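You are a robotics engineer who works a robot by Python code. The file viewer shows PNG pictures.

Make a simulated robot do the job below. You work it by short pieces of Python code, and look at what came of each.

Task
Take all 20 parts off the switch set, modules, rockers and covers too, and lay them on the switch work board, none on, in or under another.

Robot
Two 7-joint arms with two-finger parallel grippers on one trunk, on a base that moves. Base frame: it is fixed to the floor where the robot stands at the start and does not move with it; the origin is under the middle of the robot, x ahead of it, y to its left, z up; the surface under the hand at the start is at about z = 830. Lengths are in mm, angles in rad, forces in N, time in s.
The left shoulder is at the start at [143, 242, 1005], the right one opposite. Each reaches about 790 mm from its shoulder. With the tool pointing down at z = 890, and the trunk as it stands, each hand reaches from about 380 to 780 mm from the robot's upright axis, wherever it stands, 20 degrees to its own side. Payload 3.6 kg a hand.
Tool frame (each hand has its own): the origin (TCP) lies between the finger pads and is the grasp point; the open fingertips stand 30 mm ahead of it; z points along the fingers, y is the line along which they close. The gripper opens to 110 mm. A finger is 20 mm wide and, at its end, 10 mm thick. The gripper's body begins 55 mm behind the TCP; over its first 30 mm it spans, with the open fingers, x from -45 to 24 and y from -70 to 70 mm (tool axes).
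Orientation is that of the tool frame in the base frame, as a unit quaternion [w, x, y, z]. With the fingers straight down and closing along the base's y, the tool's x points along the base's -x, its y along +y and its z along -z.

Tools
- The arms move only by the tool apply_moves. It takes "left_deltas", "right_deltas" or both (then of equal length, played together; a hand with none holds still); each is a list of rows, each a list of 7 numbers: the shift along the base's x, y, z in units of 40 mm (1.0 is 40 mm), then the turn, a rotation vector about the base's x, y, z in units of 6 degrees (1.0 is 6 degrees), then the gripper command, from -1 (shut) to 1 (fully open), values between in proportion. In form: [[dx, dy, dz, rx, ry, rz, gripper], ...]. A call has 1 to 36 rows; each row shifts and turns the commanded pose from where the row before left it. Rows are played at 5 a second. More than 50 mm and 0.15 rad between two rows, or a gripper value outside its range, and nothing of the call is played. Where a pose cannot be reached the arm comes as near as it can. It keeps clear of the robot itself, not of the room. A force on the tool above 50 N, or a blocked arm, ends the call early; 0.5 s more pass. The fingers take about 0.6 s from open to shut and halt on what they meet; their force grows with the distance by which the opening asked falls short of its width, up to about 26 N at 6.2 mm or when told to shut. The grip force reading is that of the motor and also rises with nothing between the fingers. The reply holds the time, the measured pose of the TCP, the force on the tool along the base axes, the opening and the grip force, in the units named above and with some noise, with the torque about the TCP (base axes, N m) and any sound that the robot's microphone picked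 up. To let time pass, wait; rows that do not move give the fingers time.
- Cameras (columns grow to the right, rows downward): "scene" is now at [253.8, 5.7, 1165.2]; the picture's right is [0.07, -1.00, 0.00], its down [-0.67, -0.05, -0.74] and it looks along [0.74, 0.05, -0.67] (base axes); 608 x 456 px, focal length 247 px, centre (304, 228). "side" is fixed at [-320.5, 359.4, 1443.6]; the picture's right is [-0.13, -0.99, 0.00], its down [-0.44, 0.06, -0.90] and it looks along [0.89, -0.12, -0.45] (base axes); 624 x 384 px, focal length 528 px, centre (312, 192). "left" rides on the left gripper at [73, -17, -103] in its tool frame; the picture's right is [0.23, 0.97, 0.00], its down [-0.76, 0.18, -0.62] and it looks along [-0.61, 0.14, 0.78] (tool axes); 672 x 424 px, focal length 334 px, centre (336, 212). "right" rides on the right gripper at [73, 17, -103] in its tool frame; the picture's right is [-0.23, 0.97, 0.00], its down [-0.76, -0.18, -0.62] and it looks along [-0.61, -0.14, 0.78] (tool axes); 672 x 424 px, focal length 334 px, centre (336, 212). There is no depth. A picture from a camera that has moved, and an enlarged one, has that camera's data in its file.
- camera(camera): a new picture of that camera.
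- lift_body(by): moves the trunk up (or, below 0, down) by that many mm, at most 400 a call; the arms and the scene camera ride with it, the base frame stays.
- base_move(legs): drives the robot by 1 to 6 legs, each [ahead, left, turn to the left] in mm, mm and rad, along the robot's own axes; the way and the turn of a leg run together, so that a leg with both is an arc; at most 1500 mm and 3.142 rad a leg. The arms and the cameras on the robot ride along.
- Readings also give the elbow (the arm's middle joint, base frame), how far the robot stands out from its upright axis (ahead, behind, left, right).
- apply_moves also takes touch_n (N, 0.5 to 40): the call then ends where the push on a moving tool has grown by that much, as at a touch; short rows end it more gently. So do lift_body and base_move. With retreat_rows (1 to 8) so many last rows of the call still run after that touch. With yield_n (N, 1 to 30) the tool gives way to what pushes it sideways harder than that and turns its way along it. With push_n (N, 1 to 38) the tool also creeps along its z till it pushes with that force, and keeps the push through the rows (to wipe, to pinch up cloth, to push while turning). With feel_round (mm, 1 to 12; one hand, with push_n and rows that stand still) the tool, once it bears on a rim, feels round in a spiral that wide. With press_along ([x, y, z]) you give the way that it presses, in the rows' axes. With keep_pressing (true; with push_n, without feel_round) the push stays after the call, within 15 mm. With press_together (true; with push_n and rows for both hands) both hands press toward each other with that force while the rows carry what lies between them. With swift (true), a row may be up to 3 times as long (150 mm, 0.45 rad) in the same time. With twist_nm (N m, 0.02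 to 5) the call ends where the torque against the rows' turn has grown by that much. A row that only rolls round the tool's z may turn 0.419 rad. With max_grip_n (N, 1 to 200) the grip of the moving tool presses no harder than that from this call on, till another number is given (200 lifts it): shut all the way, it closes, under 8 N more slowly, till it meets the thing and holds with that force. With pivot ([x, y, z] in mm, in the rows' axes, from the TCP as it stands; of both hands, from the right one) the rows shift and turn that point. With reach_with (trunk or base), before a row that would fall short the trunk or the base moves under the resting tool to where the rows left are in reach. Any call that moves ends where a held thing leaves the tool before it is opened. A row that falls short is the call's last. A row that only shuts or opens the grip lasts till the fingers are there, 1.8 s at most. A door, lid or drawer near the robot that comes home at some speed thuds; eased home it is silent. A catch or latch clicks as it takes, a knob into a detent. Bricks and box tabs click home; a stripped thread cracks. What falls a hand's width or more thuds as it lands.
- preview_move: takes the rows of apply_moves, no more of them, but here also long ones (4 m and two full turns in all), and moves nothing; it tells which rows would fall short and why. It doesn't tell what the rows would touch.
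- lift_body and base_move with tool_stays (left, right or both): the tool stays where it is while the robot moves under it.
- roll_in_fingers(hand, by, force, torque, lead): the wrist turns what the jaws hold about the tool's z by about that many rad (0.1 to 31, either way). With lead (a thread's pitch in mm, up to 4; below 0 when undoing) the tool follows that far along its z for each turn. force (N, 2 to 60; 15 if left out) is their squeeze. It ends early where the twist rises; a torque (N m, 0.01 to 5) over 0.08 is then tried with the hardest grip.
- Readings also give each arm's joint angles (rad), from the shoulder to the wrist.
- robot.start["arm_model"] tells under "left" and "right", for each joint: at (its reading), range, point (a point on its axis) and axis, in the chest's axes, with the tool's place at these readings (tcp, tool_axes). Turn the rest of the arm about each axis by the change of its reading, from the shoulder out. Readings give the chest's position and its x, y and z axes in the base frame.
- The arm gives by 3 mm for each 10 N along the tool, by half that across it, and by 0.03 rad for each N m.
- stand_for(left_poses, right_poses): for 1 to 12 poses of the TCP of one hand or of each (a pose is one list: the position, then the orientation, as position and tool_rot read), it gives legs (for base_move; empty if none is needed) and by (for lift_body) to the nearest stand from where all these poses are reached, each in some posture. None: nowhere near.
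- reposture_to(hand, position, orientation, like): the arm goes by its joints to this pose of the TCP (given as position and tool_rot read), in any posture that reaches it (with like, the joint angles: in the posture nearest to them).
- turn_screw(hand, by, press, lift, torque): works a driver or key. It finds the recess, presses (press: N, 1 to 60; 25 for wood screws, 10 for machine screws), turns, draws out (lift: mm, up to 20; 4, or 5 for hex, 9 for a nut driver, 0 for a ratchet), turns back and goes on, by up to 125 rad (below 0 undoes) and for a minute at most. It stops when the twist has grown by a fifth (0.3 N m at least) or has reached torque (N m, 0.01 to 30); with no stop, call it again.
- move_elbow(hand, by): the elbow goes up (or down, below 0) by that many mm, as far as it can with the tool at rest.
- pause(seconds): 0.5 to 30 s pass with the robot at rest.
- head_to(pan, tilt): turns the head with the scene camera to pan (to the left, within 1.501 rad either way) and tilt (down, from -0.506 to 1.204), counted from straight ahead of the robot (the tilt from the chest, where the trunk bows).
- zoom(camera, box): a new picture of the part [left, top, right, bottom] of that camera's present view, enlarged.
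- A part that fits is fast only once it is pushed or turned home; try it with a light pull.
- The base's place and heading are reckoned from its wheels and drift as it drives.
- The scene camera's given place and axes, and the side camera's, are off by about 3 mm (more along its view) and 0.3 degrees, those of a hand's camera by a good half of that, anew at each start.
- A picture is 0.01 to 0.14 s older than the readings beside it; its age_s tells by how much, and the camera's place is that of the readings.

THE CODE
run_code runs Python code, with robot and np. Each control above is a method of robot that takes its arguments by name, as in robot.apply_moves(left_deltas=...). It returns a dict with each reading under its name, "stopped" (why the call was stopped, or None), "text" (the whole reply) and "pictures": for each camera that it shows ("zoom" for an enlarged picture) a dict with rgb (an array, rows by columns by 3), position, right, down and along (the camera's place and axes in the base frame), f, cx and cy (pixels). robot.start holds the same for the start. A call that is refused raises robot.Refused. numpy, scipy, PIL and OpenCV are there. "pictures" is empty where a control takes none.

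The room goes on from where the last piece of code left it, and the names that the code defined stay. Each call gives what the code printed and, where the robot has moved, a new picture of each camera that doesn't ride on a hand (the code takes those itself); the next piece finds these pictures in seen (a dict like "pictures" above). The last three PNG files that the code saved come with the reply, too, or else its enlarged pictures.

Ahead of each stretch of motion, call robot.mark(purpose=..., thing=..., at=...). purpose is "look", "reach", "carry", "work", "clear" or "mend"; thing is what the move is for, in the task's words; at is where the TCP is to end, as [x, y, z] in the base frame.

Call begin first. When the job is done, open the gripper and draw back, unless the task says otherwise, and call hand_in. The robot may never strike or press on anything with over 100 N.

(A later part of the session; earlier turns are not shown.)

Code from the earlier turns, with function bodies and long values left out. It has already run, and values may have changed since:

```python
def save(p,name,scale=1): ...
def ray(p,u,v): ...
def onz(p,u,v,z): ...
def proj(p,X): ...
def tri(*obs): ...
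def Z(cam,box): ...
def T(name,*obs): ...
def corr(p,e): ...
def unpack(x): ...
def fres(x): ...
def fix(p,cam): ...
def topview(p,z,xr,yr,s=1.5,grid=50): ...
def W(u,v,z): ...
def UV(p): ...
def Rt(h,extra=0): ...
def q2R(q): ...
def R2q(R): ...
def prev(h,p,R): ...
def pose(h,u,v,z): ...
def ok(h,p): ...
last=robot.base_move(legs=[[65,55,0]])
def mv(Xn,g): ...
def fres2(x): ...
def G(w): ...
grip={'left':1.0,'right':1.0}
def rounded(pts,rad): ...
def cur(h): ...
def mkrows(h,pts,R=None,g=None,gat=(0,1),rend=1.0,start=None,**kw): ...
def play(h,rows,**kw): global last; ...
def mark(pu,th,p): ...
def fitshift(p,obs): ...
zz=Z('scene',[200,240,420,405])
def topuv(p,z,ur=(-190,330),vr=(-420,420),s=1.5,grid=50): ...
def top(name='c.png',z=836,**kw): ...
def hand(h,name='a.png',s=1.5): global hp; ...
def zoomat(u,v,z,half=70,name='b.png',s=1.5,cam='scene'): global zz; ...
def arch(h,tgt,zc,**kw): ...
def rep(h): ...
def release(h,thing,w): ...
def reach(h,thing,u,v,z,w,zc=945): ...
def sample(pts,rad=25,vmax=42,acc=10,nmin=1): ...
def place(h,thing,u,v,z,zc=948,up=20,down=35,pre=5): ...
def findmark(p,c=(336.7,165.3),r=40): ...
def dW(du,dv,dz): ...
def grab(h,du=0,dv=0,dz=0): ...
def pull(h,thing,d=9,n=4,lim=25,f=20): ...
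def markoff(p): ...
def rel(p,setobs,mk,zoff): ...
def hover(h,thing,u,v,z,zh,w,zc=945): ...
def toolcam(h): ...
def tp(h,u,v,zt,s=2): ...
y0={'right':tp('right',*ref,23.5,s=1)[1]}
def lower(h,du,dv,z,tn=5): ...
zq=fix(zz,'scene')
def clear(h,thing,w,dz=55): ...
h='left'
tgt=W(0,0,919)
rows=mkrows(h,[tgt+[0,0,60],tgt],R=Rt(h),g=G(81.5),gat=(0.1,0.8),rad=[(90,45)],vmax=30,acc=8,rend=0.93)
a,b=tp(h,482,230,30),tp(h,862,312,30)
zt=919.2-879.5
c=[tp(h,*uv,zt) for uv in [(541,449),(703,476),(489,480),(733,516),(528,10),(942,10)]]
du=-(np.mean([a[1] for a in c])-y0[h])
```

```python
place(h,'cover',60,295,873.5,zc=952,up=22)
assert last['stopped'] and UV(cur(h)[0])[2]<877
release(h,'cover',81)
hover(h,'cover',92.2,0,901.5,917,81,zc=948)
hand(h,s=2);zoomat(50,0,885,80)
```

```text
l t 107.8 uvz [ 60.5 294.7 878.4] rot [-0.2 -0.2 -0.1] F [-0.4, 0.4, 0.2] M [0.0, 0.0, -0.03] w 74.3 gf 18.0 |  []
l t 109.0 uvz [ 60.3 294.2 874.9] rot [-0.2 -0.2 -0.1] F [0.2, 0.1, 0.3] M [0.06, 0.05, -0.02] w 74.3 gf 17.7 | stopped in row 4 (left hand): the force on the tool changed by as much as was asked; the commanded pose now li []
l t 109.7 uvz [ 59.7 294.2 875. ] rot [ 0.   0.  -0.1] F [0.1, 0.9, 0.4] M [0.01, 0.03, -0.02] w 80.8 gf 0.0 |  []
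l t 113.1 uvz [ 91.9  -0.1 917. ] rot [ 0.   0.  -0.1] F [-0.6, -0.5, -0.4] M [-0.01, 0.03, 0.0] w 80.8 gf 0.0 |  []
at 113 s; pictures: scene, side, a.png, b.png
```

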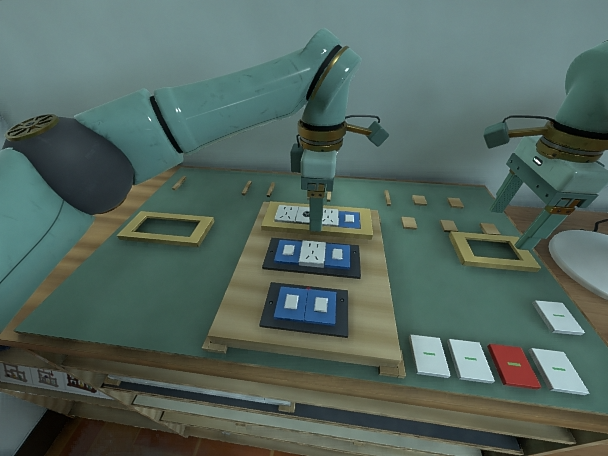

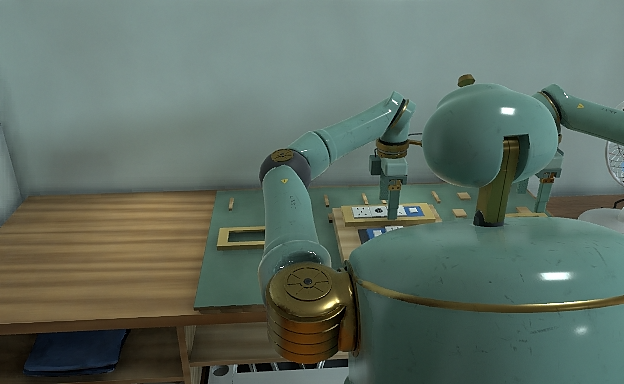

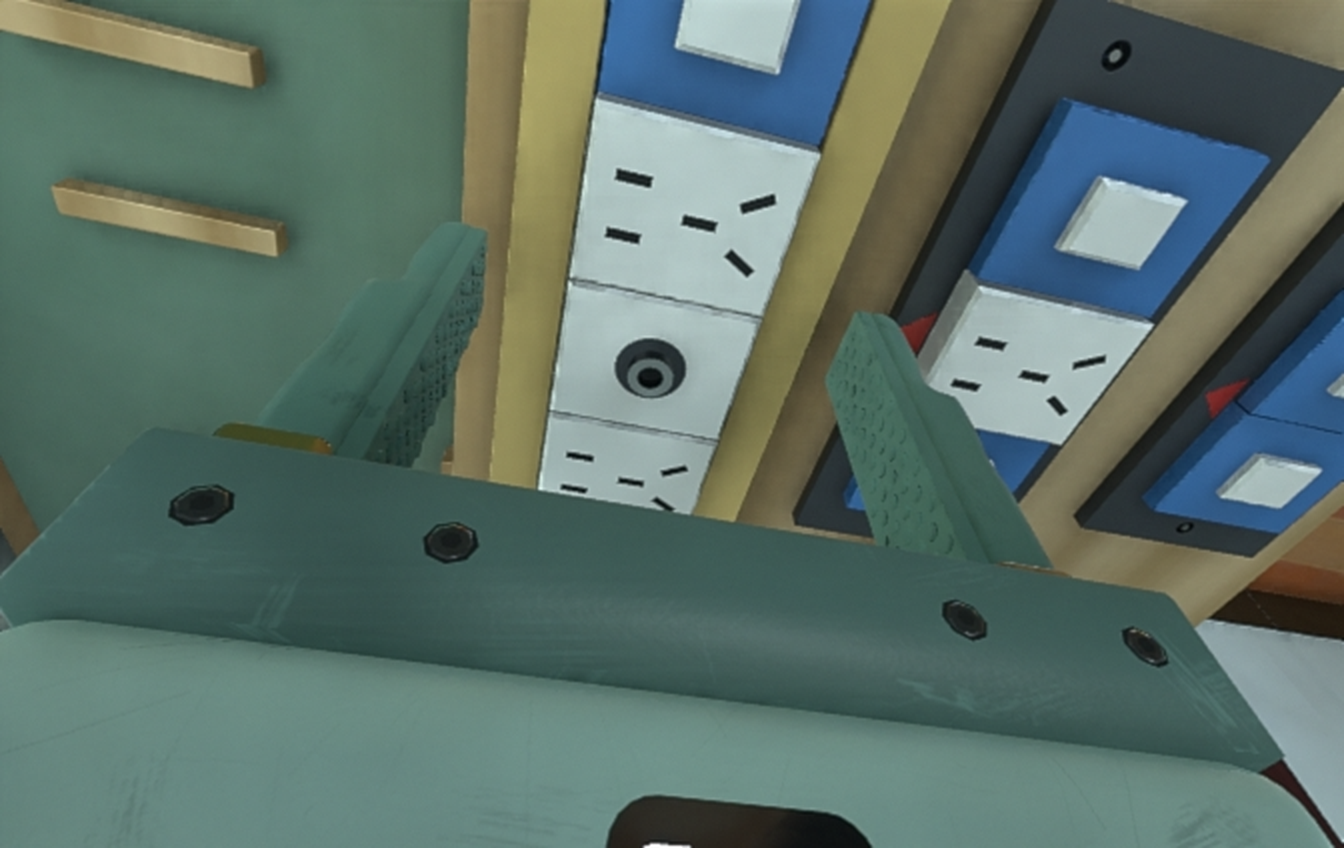

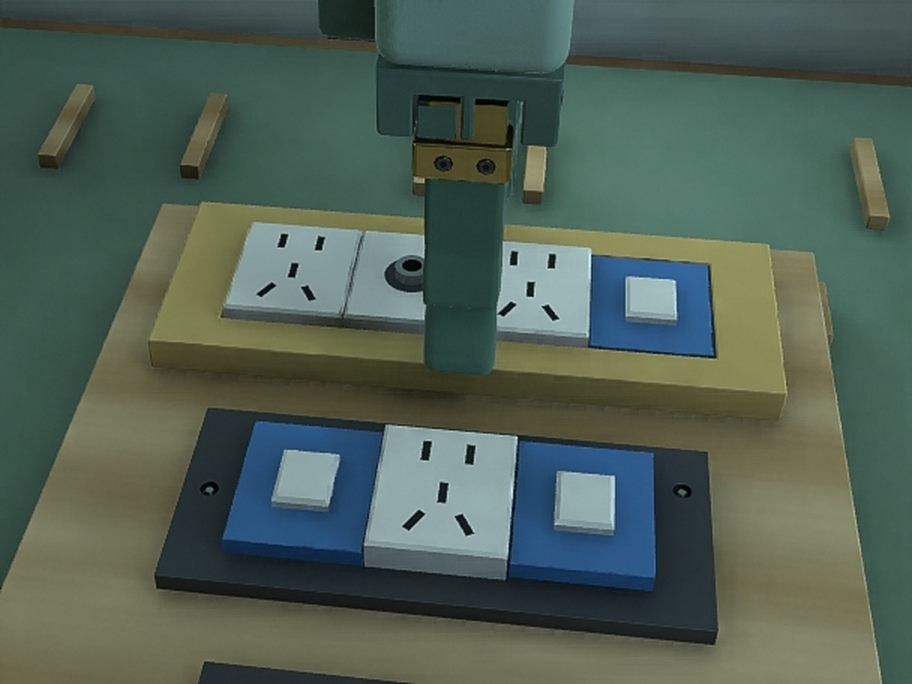

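```python
print(last['left_elbow'],last['right_elbow'])
zt=917-879.5
c=[tp(h,*uv,zt) for uv in [(490,480),(737,516),(529,10),(947,10)]]
du=-(np.mean([a[1] for a in c])-y0[h]);print('du',du)
assert abs(du)<2.5
lower(h,du*0.5,0,901.5)
assert last['stopped'] is None
grab(h);pull(h,'cover',d=11)
hand(h);zoomat(92,0,885,80)
```

```text
[518.3, 297.5, 1055.0] [403.3, -418.9, 1087.5]
du 0.6555570974494955
l t 114.4 uvz [ 90.9   0.6 902. ] rot [ 0.  0. -0.] F [0.1, 0.0, -1.0] M [0.03, -0.01, 0.0] w 80.8 gf 0.0 |  []
l t 115.2 uvz [ 91.9   0.6 902.1] rot [-0.  -0.2 -0. ] F [-0.4, 0.2, 0.5] M [-0.05, 0.18, -0.01] w 74.9 gf 7.8 |  []
l t 116.6 uvz [ 92.6   0.3 912.3] rot [ 0.1  0.1 -0. ] F [-0.9, 0.2, -0.6] M [0.02, -0.01, -0.02] w 74.7 gf 17.8 |  ['heard: pop']
at 117 s; pictures: scene, side, a.png, b.png
```

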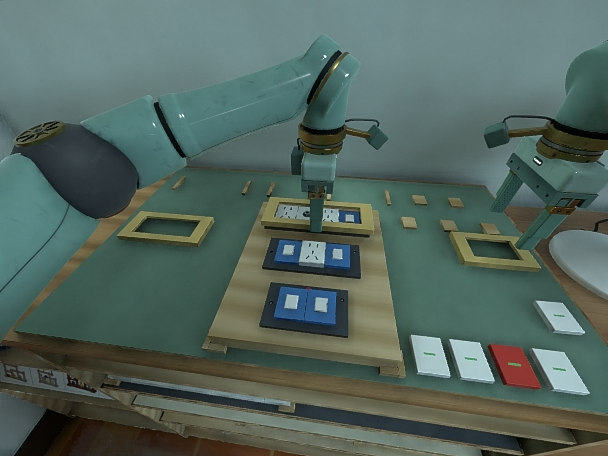

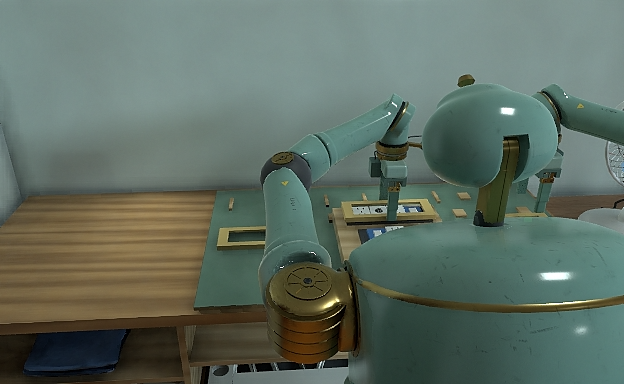

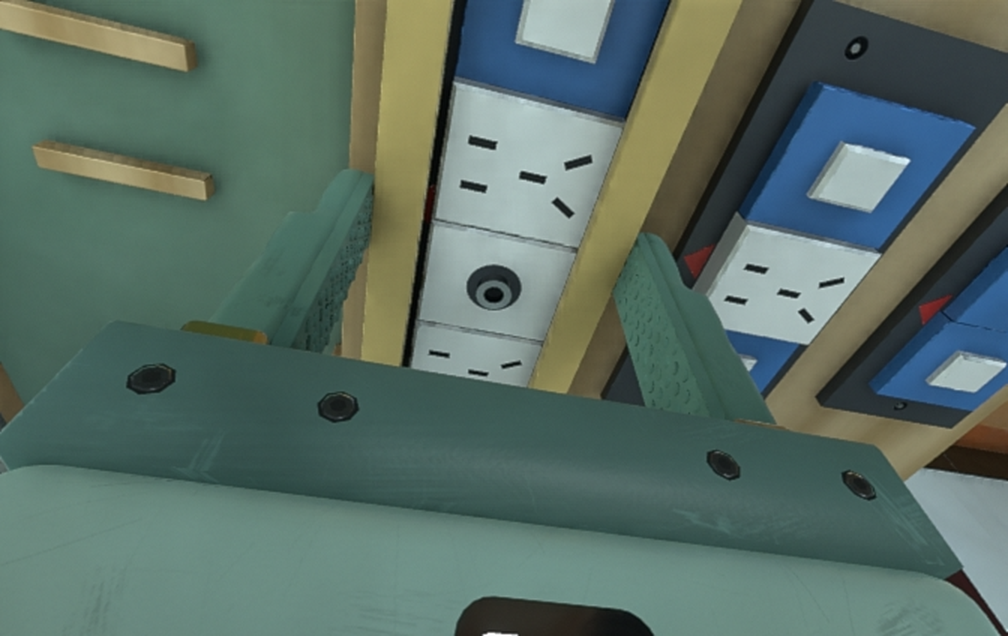

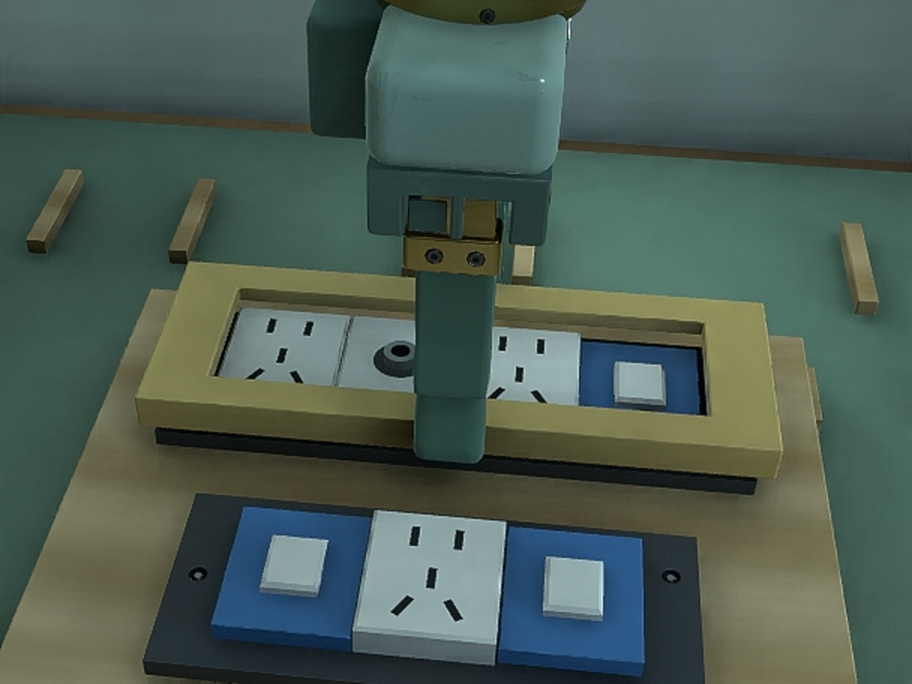

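```python
print(robot.preview_move(left_deltas=arch(h,W(152,258,879),955,rad=[(22,45),(35,35)]))['text'])
place(h,'cover',152,258,874.5,zc=955,up=22)
assert last['stopped'] and UV(cur(h)[0])[2]<878
release(h,'cover',81)
reach(h,'module',92.2,58.5,909,54,zc=948)
hand(h,s=2);zoomat(92,58,885,50);top()
```

```text
every row is in reach
l t 119.9 uvz [152.2 258.5 879.3] rot [-0.2 -0.3 -0.2] F [0.3, 0.1, -0.2] M [0.02, 0.0, -0.03] w 74.7 gf 18.0 |  []
l t 121.5 uvz [151.2 257.5 874.5] rot [-0.  -0.3 -0.1] F [0.2, 0.1, 0.0] M [0.1, 0.06, 0.04] w 74.7 gf 18.1 | stopped in row 5 (left hand): the force on the tool changed by as much as was asked; the commanded pose now li []
l t 122.0 uvz [151.  257.3 874.7] rot [-0.  -0.2 -0.1] F [0.5, -0.1, 1.0] M [0.01, 0.02, -0.02] w 80.6 gf 0.0 |  []
l t 125.2 uvz [ 91.8  58.9 908.1] rot [-0.2  0.   0.1] F [-0.5, 0.6, 1.2] M [-0.01, -0.02, 0.0] w 53.8 gf 0.1 |  []
at 125 s; pictures: scene, side, a.png, b.png, c.png
```

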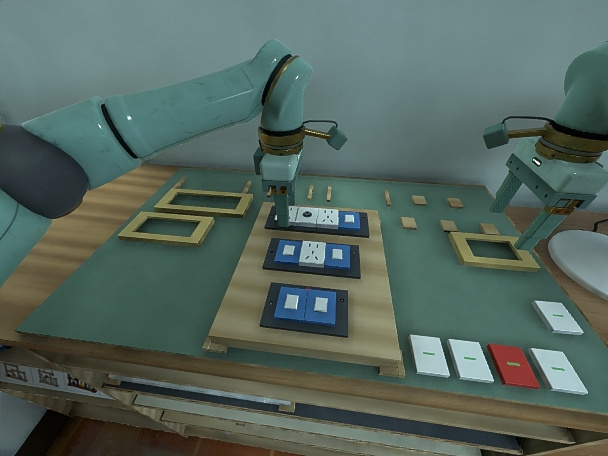

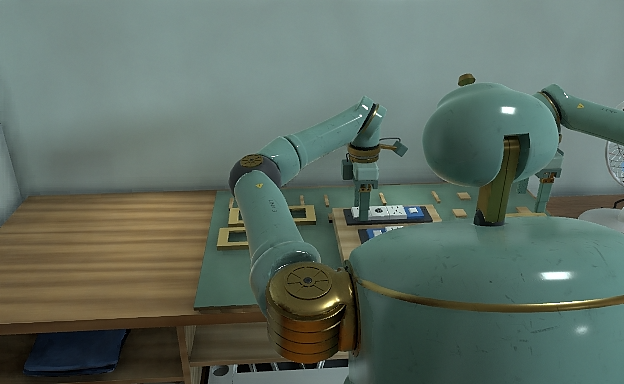

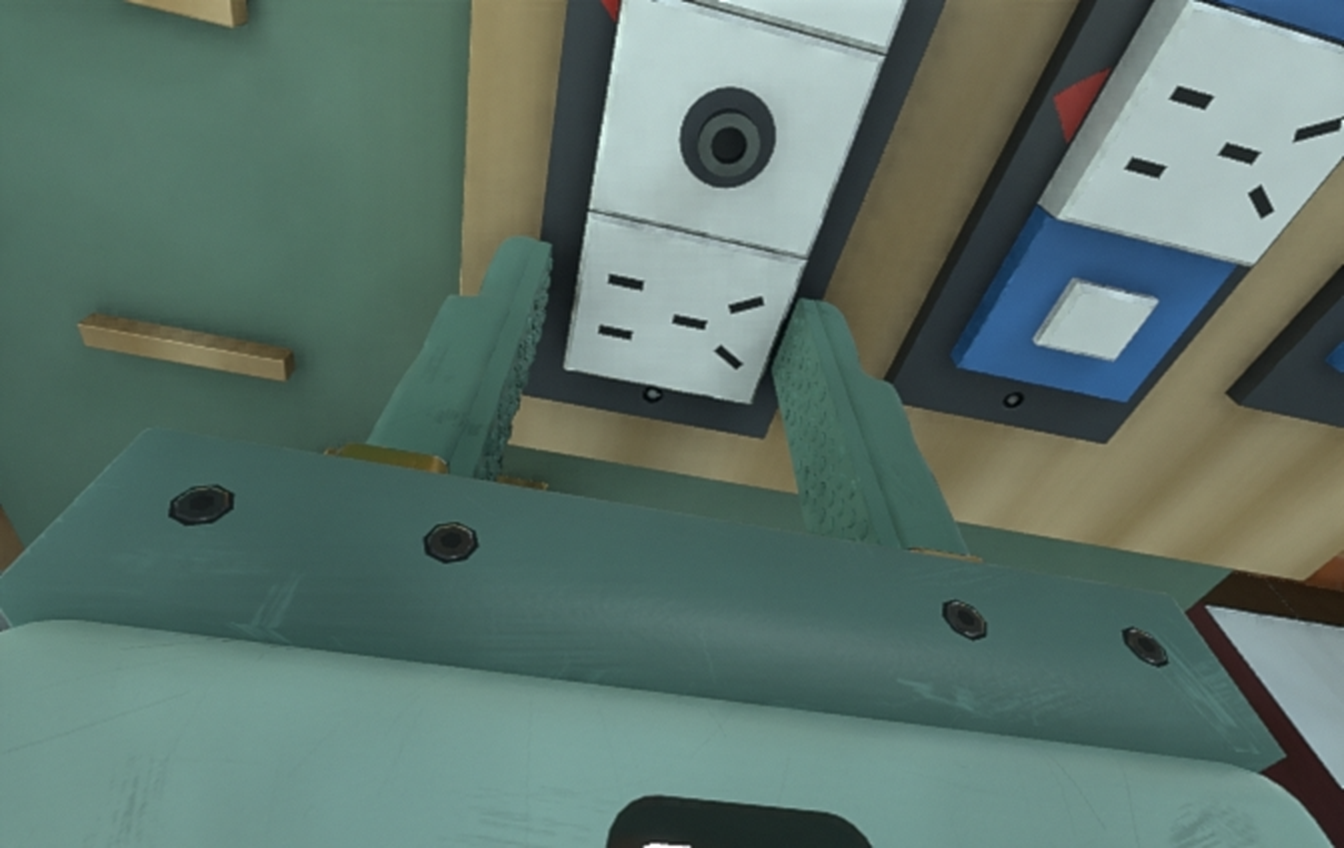

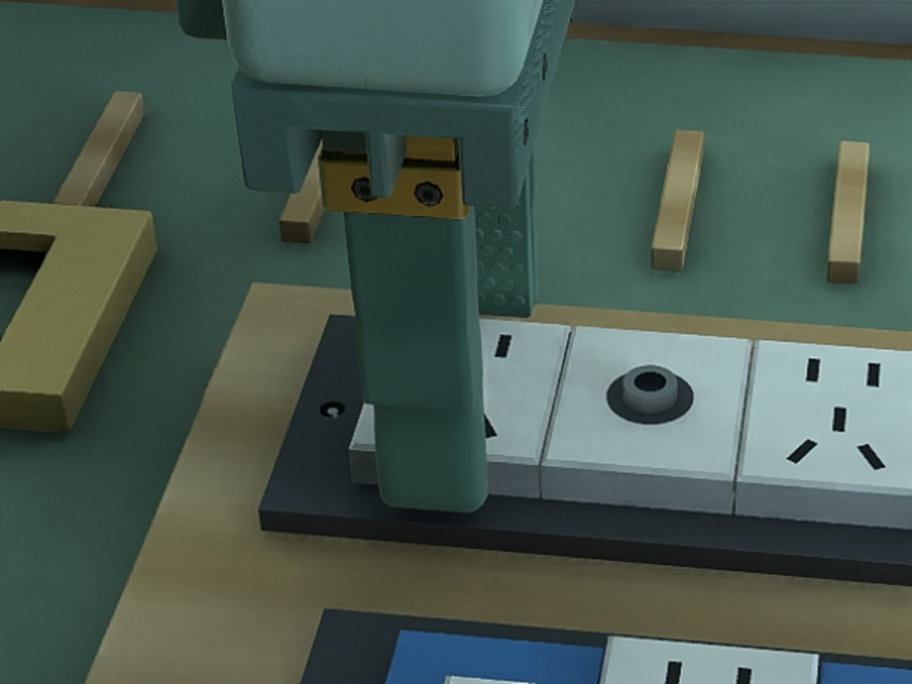

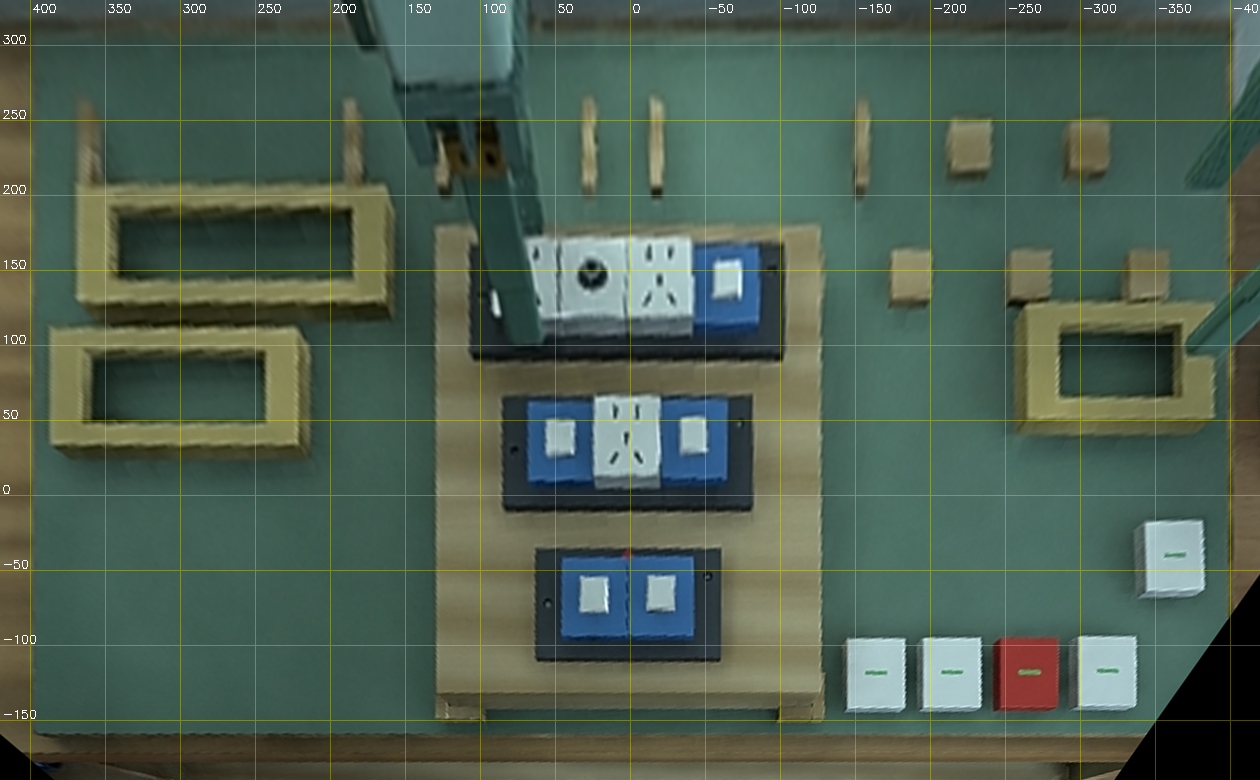

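```python
c=np.array([tp(h,*uv,23.8) for uv in [(589,213),(806,260),(752,404),(564,369)]]);print(c,tp(h,552,243,30),tp(h,802,299,30))
du=-(c[:,1].mean()-y0[h]);print(du)
grab(h,du=du*0.8);pull(h,'module',d=9)
hand(h);zoomat(92,10,880,60)
```

```text
[[ 22.04 -21.65  23.8 ]
 [ 22.37  22.65  23.8 ]
 [-14.96  22.89  23.8 ]
 [-15.16 -21.7   23.8 ]] [ 11.44 -28.44  30.  ] [10.98 26.94 30.  ]
-1.396251745564972
l t 126.2 uvz [ 91.4  59.4 908.3] rot [-0.2  0.2  0.1] F [-0.5, 0.2, 0.5] M [-0.01, -0.01, 0.02] w 45.7 gf 7.1 |  []
l t 127.5 uvz [ 91.3  58.9 916.6] rot [-0.1 -0.1  0.1] F [-3.1, 1.1, -1.0] M [0.01, 0.15, 0.03] w 45.0 gf 17.6 |  ['heard: pop']
at 128 s; pictures: scene, side, a.png, b.png
```

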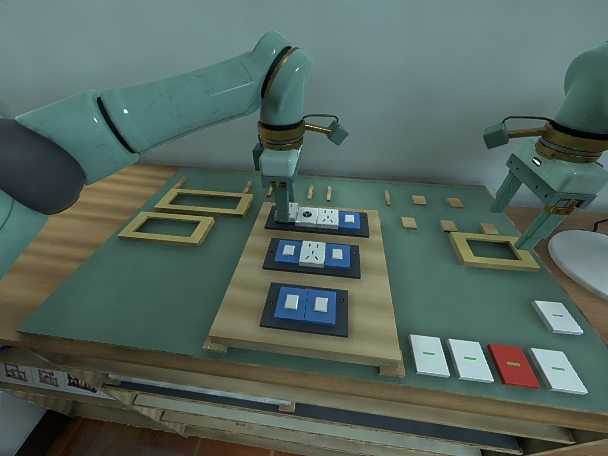

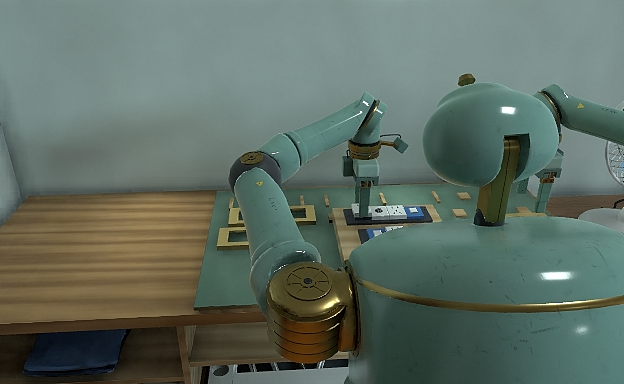

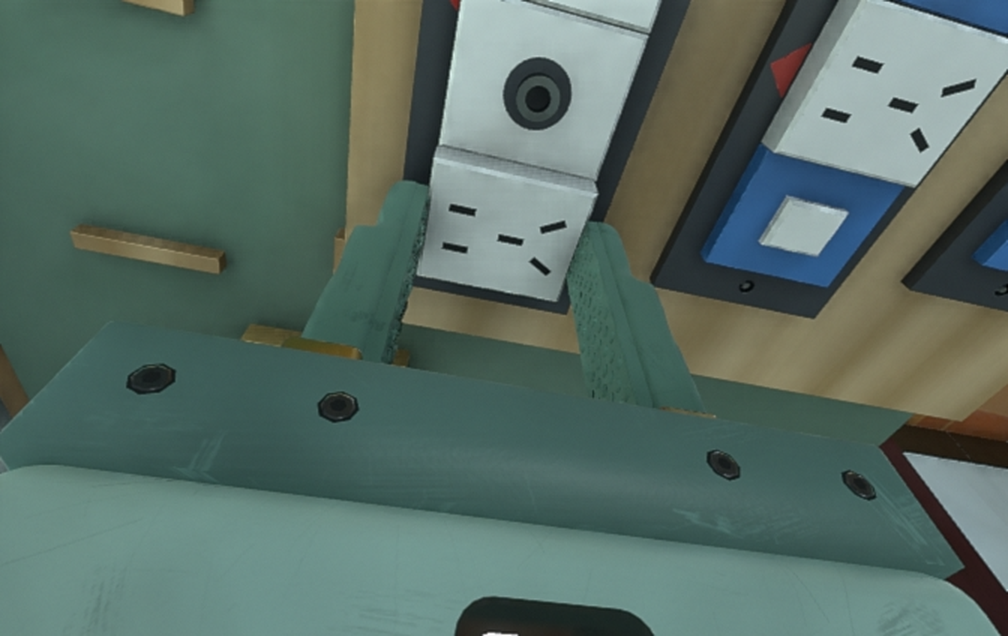

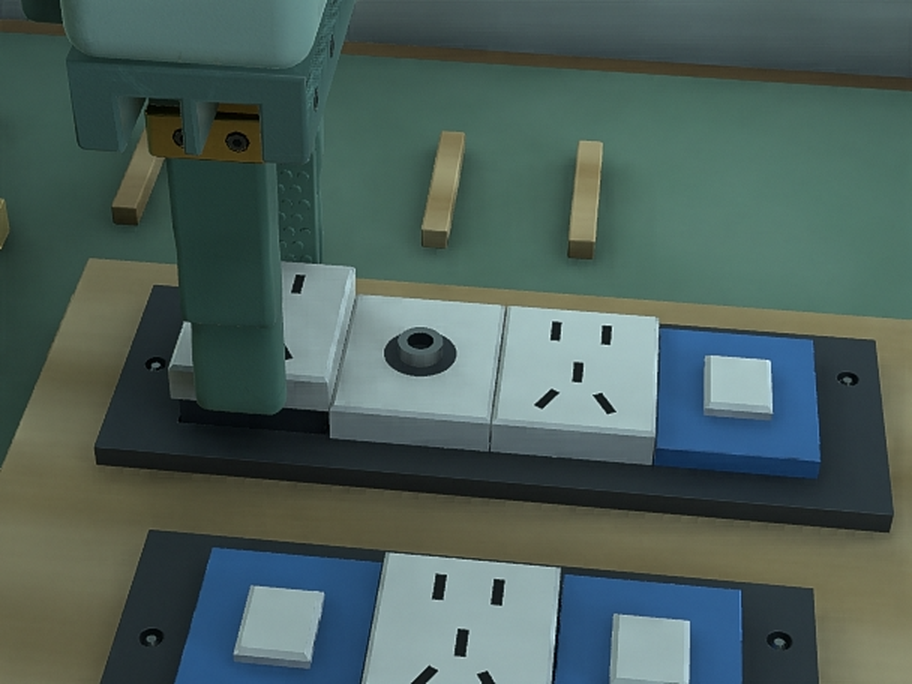

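```python
place(h,'module',60,170,887,zc=968,up=30,pre=17)
assert last['stopped']
zs_place=UV(cur(h)[0])[2]
zoomat(60,170,860,60,'c.png')
assert 882<zs_place<900
release(h,'module',54)
reach(h,'module',-0.3,39,909,54,zc=945)
hand(h,s=2);zoomat(0,39,880,50)
```

```text
l t 130.0 uvz [ 62.1 170.4 906.4] rot [-0.2  0.  -0. ] F [0.2, 0.1, 0.7] M [-0.02, -0.03, -0.05] w 45.0 gf 17.1 |  []
l t 131.9 uvz [ 61.4 171.  890.4] rot [-0.2  0.  -0. ] F [-0.2, 0.2, 0.0] M [-0.01, 0.0, -0.01] w 45.0 gf 17.5 | stopped in row 7 (left hand): the force on the tool changed by as much as was asked; the commanded pose now li []
l t 132.4 uvz [ 61.6 170.7 890.4] rot [-0.2  0.2 -0. ] F [-0.4, 0.2, 0.3] M [0.01, -0.03, 0.05] w 53.9 gf 0.1 |  []
l t 135.1 uvz [ -0.2  37.6 909.9] rot [-0.2  0.   0.1] F [0.5, 0.9, 0.5] M [-0.02, 0.01, 0.01] w 53.9 gf 0.1 |  []
at 135 s; pictures: scene, side, c.png, a.png, b.png
```

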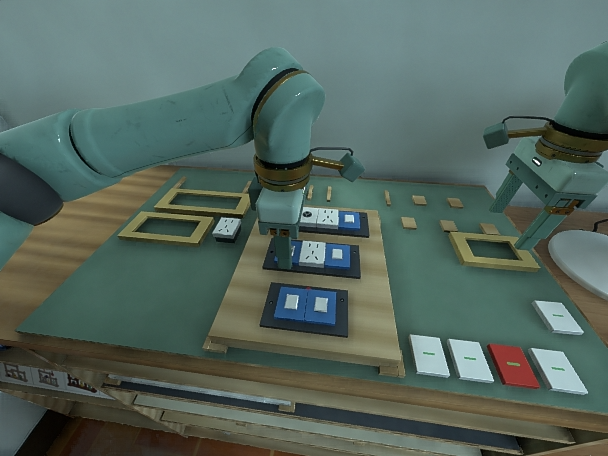

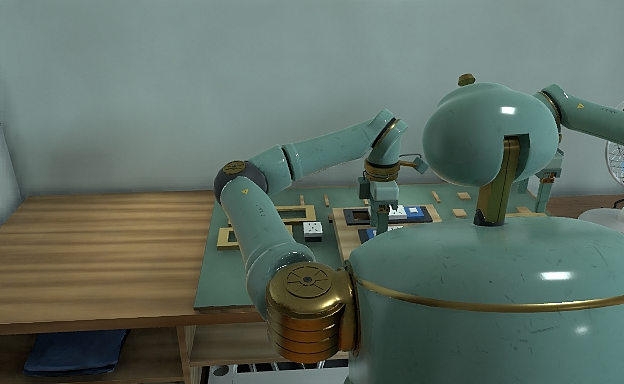

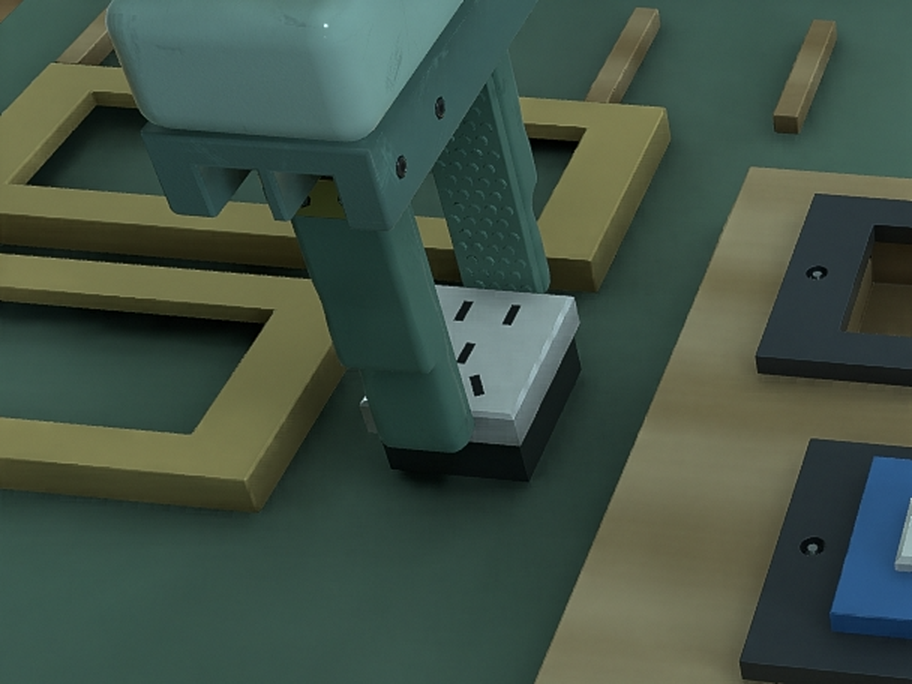

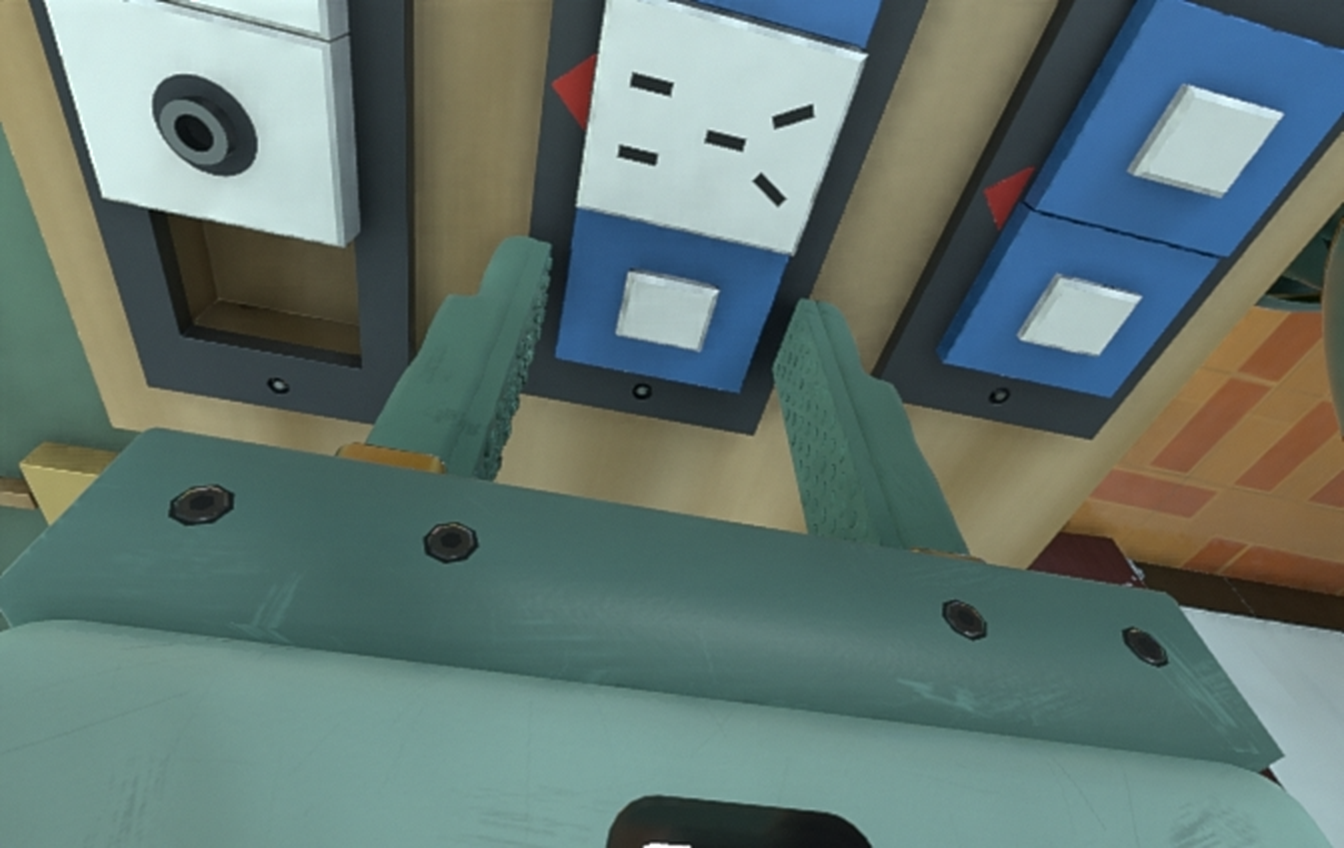

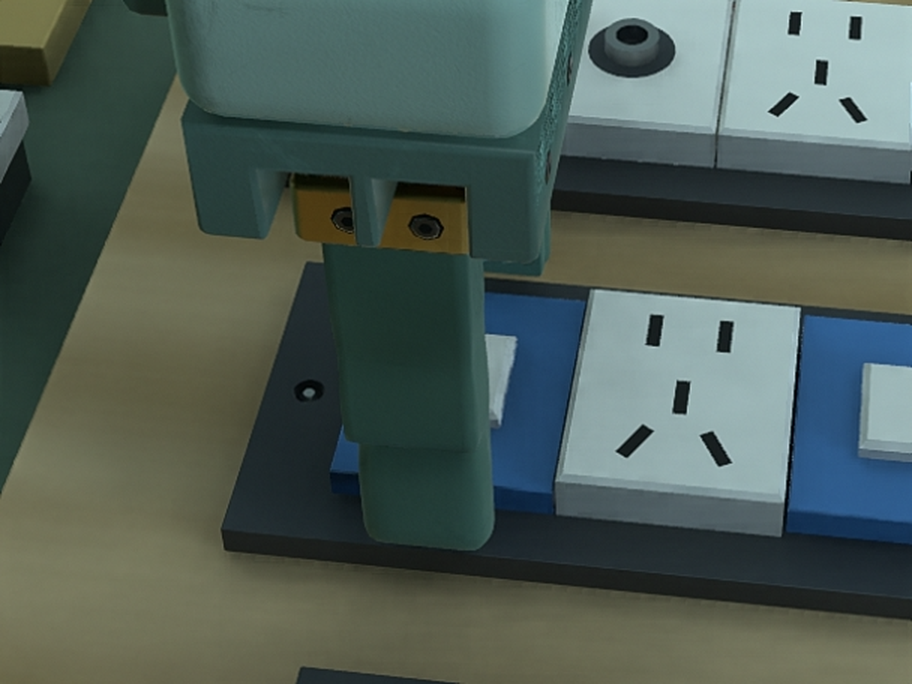

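```python
c=np.array([tp(h,*uv,29.6) for uv in [(577,210),(789,256),(741,393),(555,357)]]);du=-(c[:,1].mean()-y0[h]);print(c,du)
play(h,[[*dW(du*.8,0.8,-1.5),0,0,0,grip[h]]]+[[*dW(0,0,-1.5),0,0,0,grip[h]]]*4,touch_n=3)
zfr=UV(cur(h)[0])[2]
grab(h,dz=0.6);pull(h,'module',d=9)
hand(h);zoomat(0,10,880,60)
```

```text
[[ 19.77 -24.32  29.6 ]
 [ 20.1   20.66  29.6 ]
 [-16.38  21.1   29.6 ]
 [-16.3  -24.4   29.6 ]] 0.894570752359062
l t 136.9 uvz [ -0.1  38.4 904.1] rot [-0.2  0.  -0. ] F [0.3, 0.2, -0.1] M [0.02, 0.01, 0.01] w 53.9 gf 0.1 | stopped in row 5 (left hand): the force on the tool changed by as much as was asked; the commanded pose now li []
l t 138.4 uvz [ -0.3  38.7 904.1] rot [ 0.1 -0.1 -0. ] F [-2.0, -0.3, 0.7] M [-0.03, 0.04, 0.0] w 45.6 gf 7.0 |  []
l t 139.8 uvz [ -0.5  39.6 912.1] rot [ 0.1 -0.1 -0. ] F [-0.6, 0.8, -0.5] M [0.01, 0.06, 0.0] w 44.8 gf 17.8 |  ['heard: pop']
at 140 s; pictures: scene, side, a.png, b.png
```

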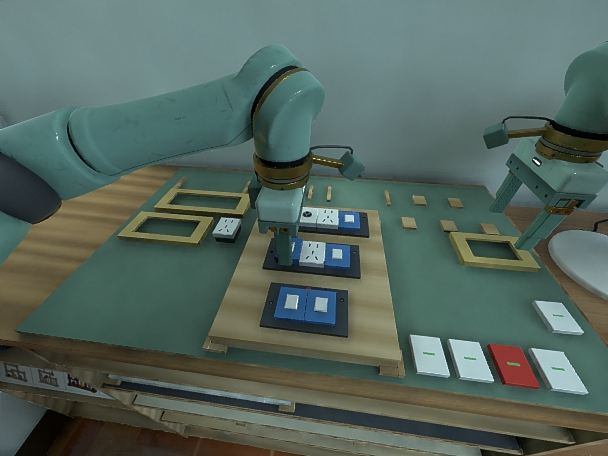

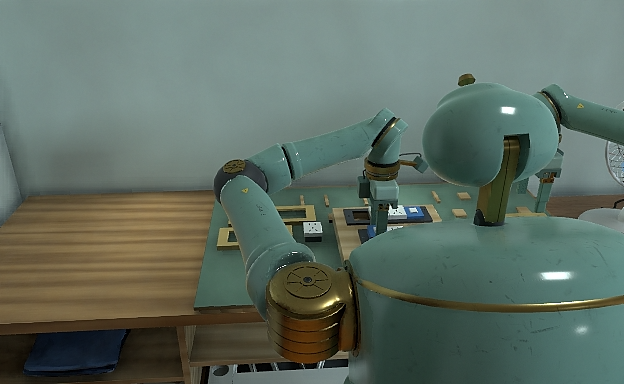

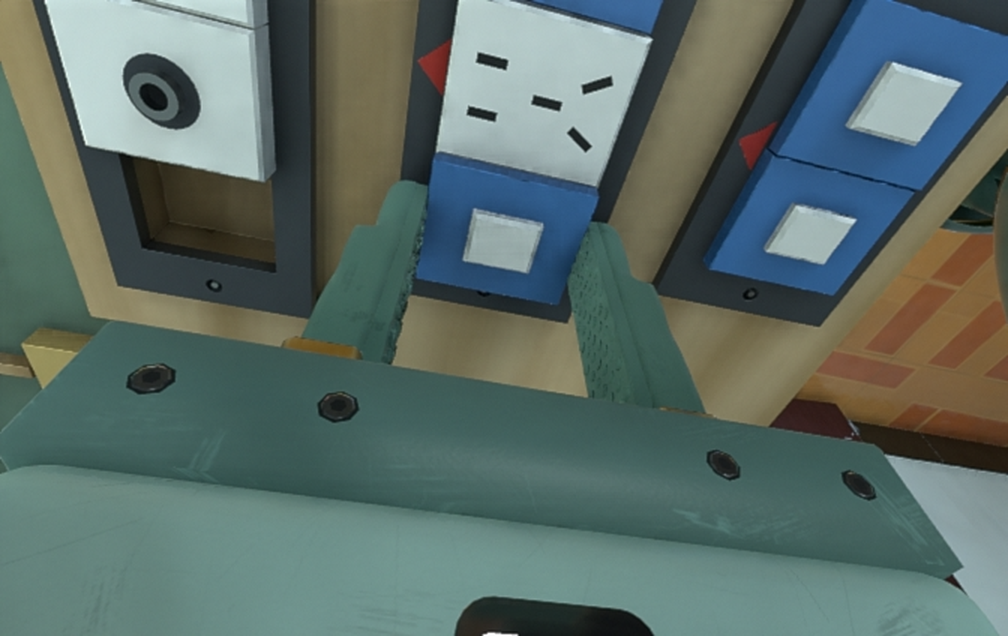

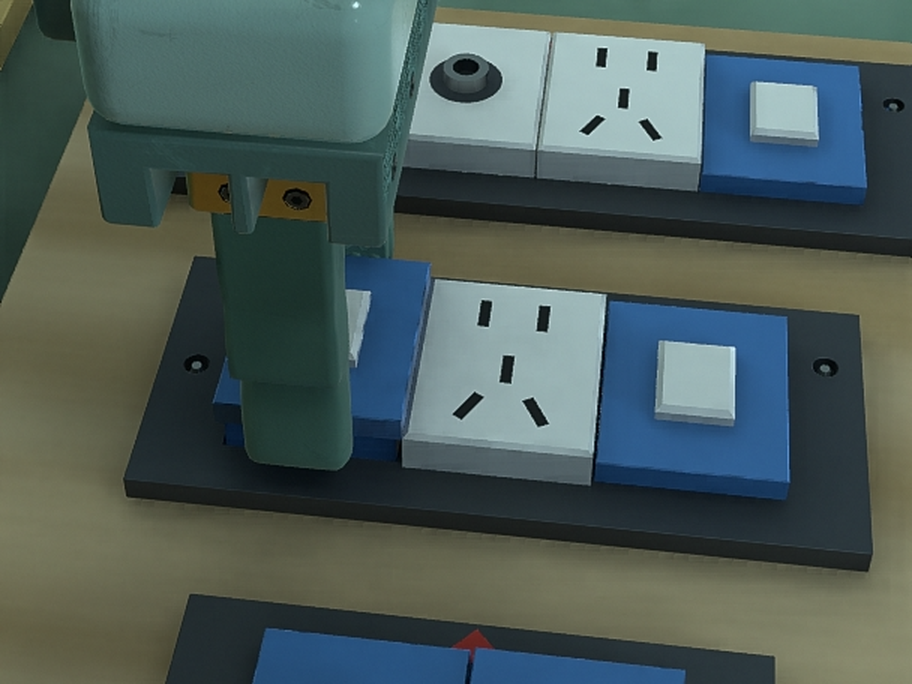

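```python
place(h,'module',-112,168,884.5,zc=965,up=30,pre=7)
assert last['stopped'] and 878<UV(cur(h)[0])[2]<890
t=W(-95,275,945);mark('clear','module',t);play(h,[[0,0,0,0,0,0,G(54)]]);p0=cur(h)[0]
play(h,mkrows(h,[[p0[0],p0[1],945],t],g=G(74),gat=(.35,.8),rad=[(38,50)]))
h='right'
def reach2(h,thing,u,v,z,w,zc=945,gat=(0.25,0.6)):
    t=W(u,v,z);mark('reach',thing,t);p0=cur(h)[0]
    play(h,mkrows(h,[[t[0],t[1],zc],t],R=Rt(h),g=G(w),gat=gat,rad=[(45,max(zc-z-14,10))],acc=8))
    assert last['stopped'] is None
reach2(h,'module',-92,-19.5,907,54,zc=950)
hand(h,s=2);zoomat(-92,-19,880,50);top()
```

```text
l t 142.4 uvz [-110.5  168.2  891.7] rot [ 0.1 -0.1 -0. ] F [-1.1, 0.8, -0.1] M [-0.01, -0.02, 0.01] w 44.8 gf 17.2 |  []
l t 144.0 uvz [-113.5  168.5  884.8] rot [ 0.1 -0.1 -0. ] F [-0.5, -0.5, -0.6] M [-0.01, 0.02, 0.0] w 44.8 gf 17.4 | stopped in row 6 (left hand): the force on the tool changed by as much as was asked; the commanded pose now li []
l t 144.7 uvz [-113.2  168.4  884.6] rot [ 0.1 -0.1 -0. ] F [1.0, 0.6, -1.2] M [-0.02, -0.01, 0.01] w 54.1 gf 0.0 |  []
l t 146.8 uvz [-94.2 275.3 946.8] rot [-0.2 -0.1  0.1] F [0.7, -0.8, -0.5] M [-0.01, 0.02, 0.0] w 73.8 gf 0.0 |  []
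r t 150.3 uvz [-91.7 -19.8 907.9] rot [-0.1  0.1 -0.1] F [-0.6, 1.4, 0.9] M [0.0, 0.02, 0.02] w 54.1 gf 0.0 |  []
at 150 s; pictures: scene, side, a.png, b.png, c.png
```

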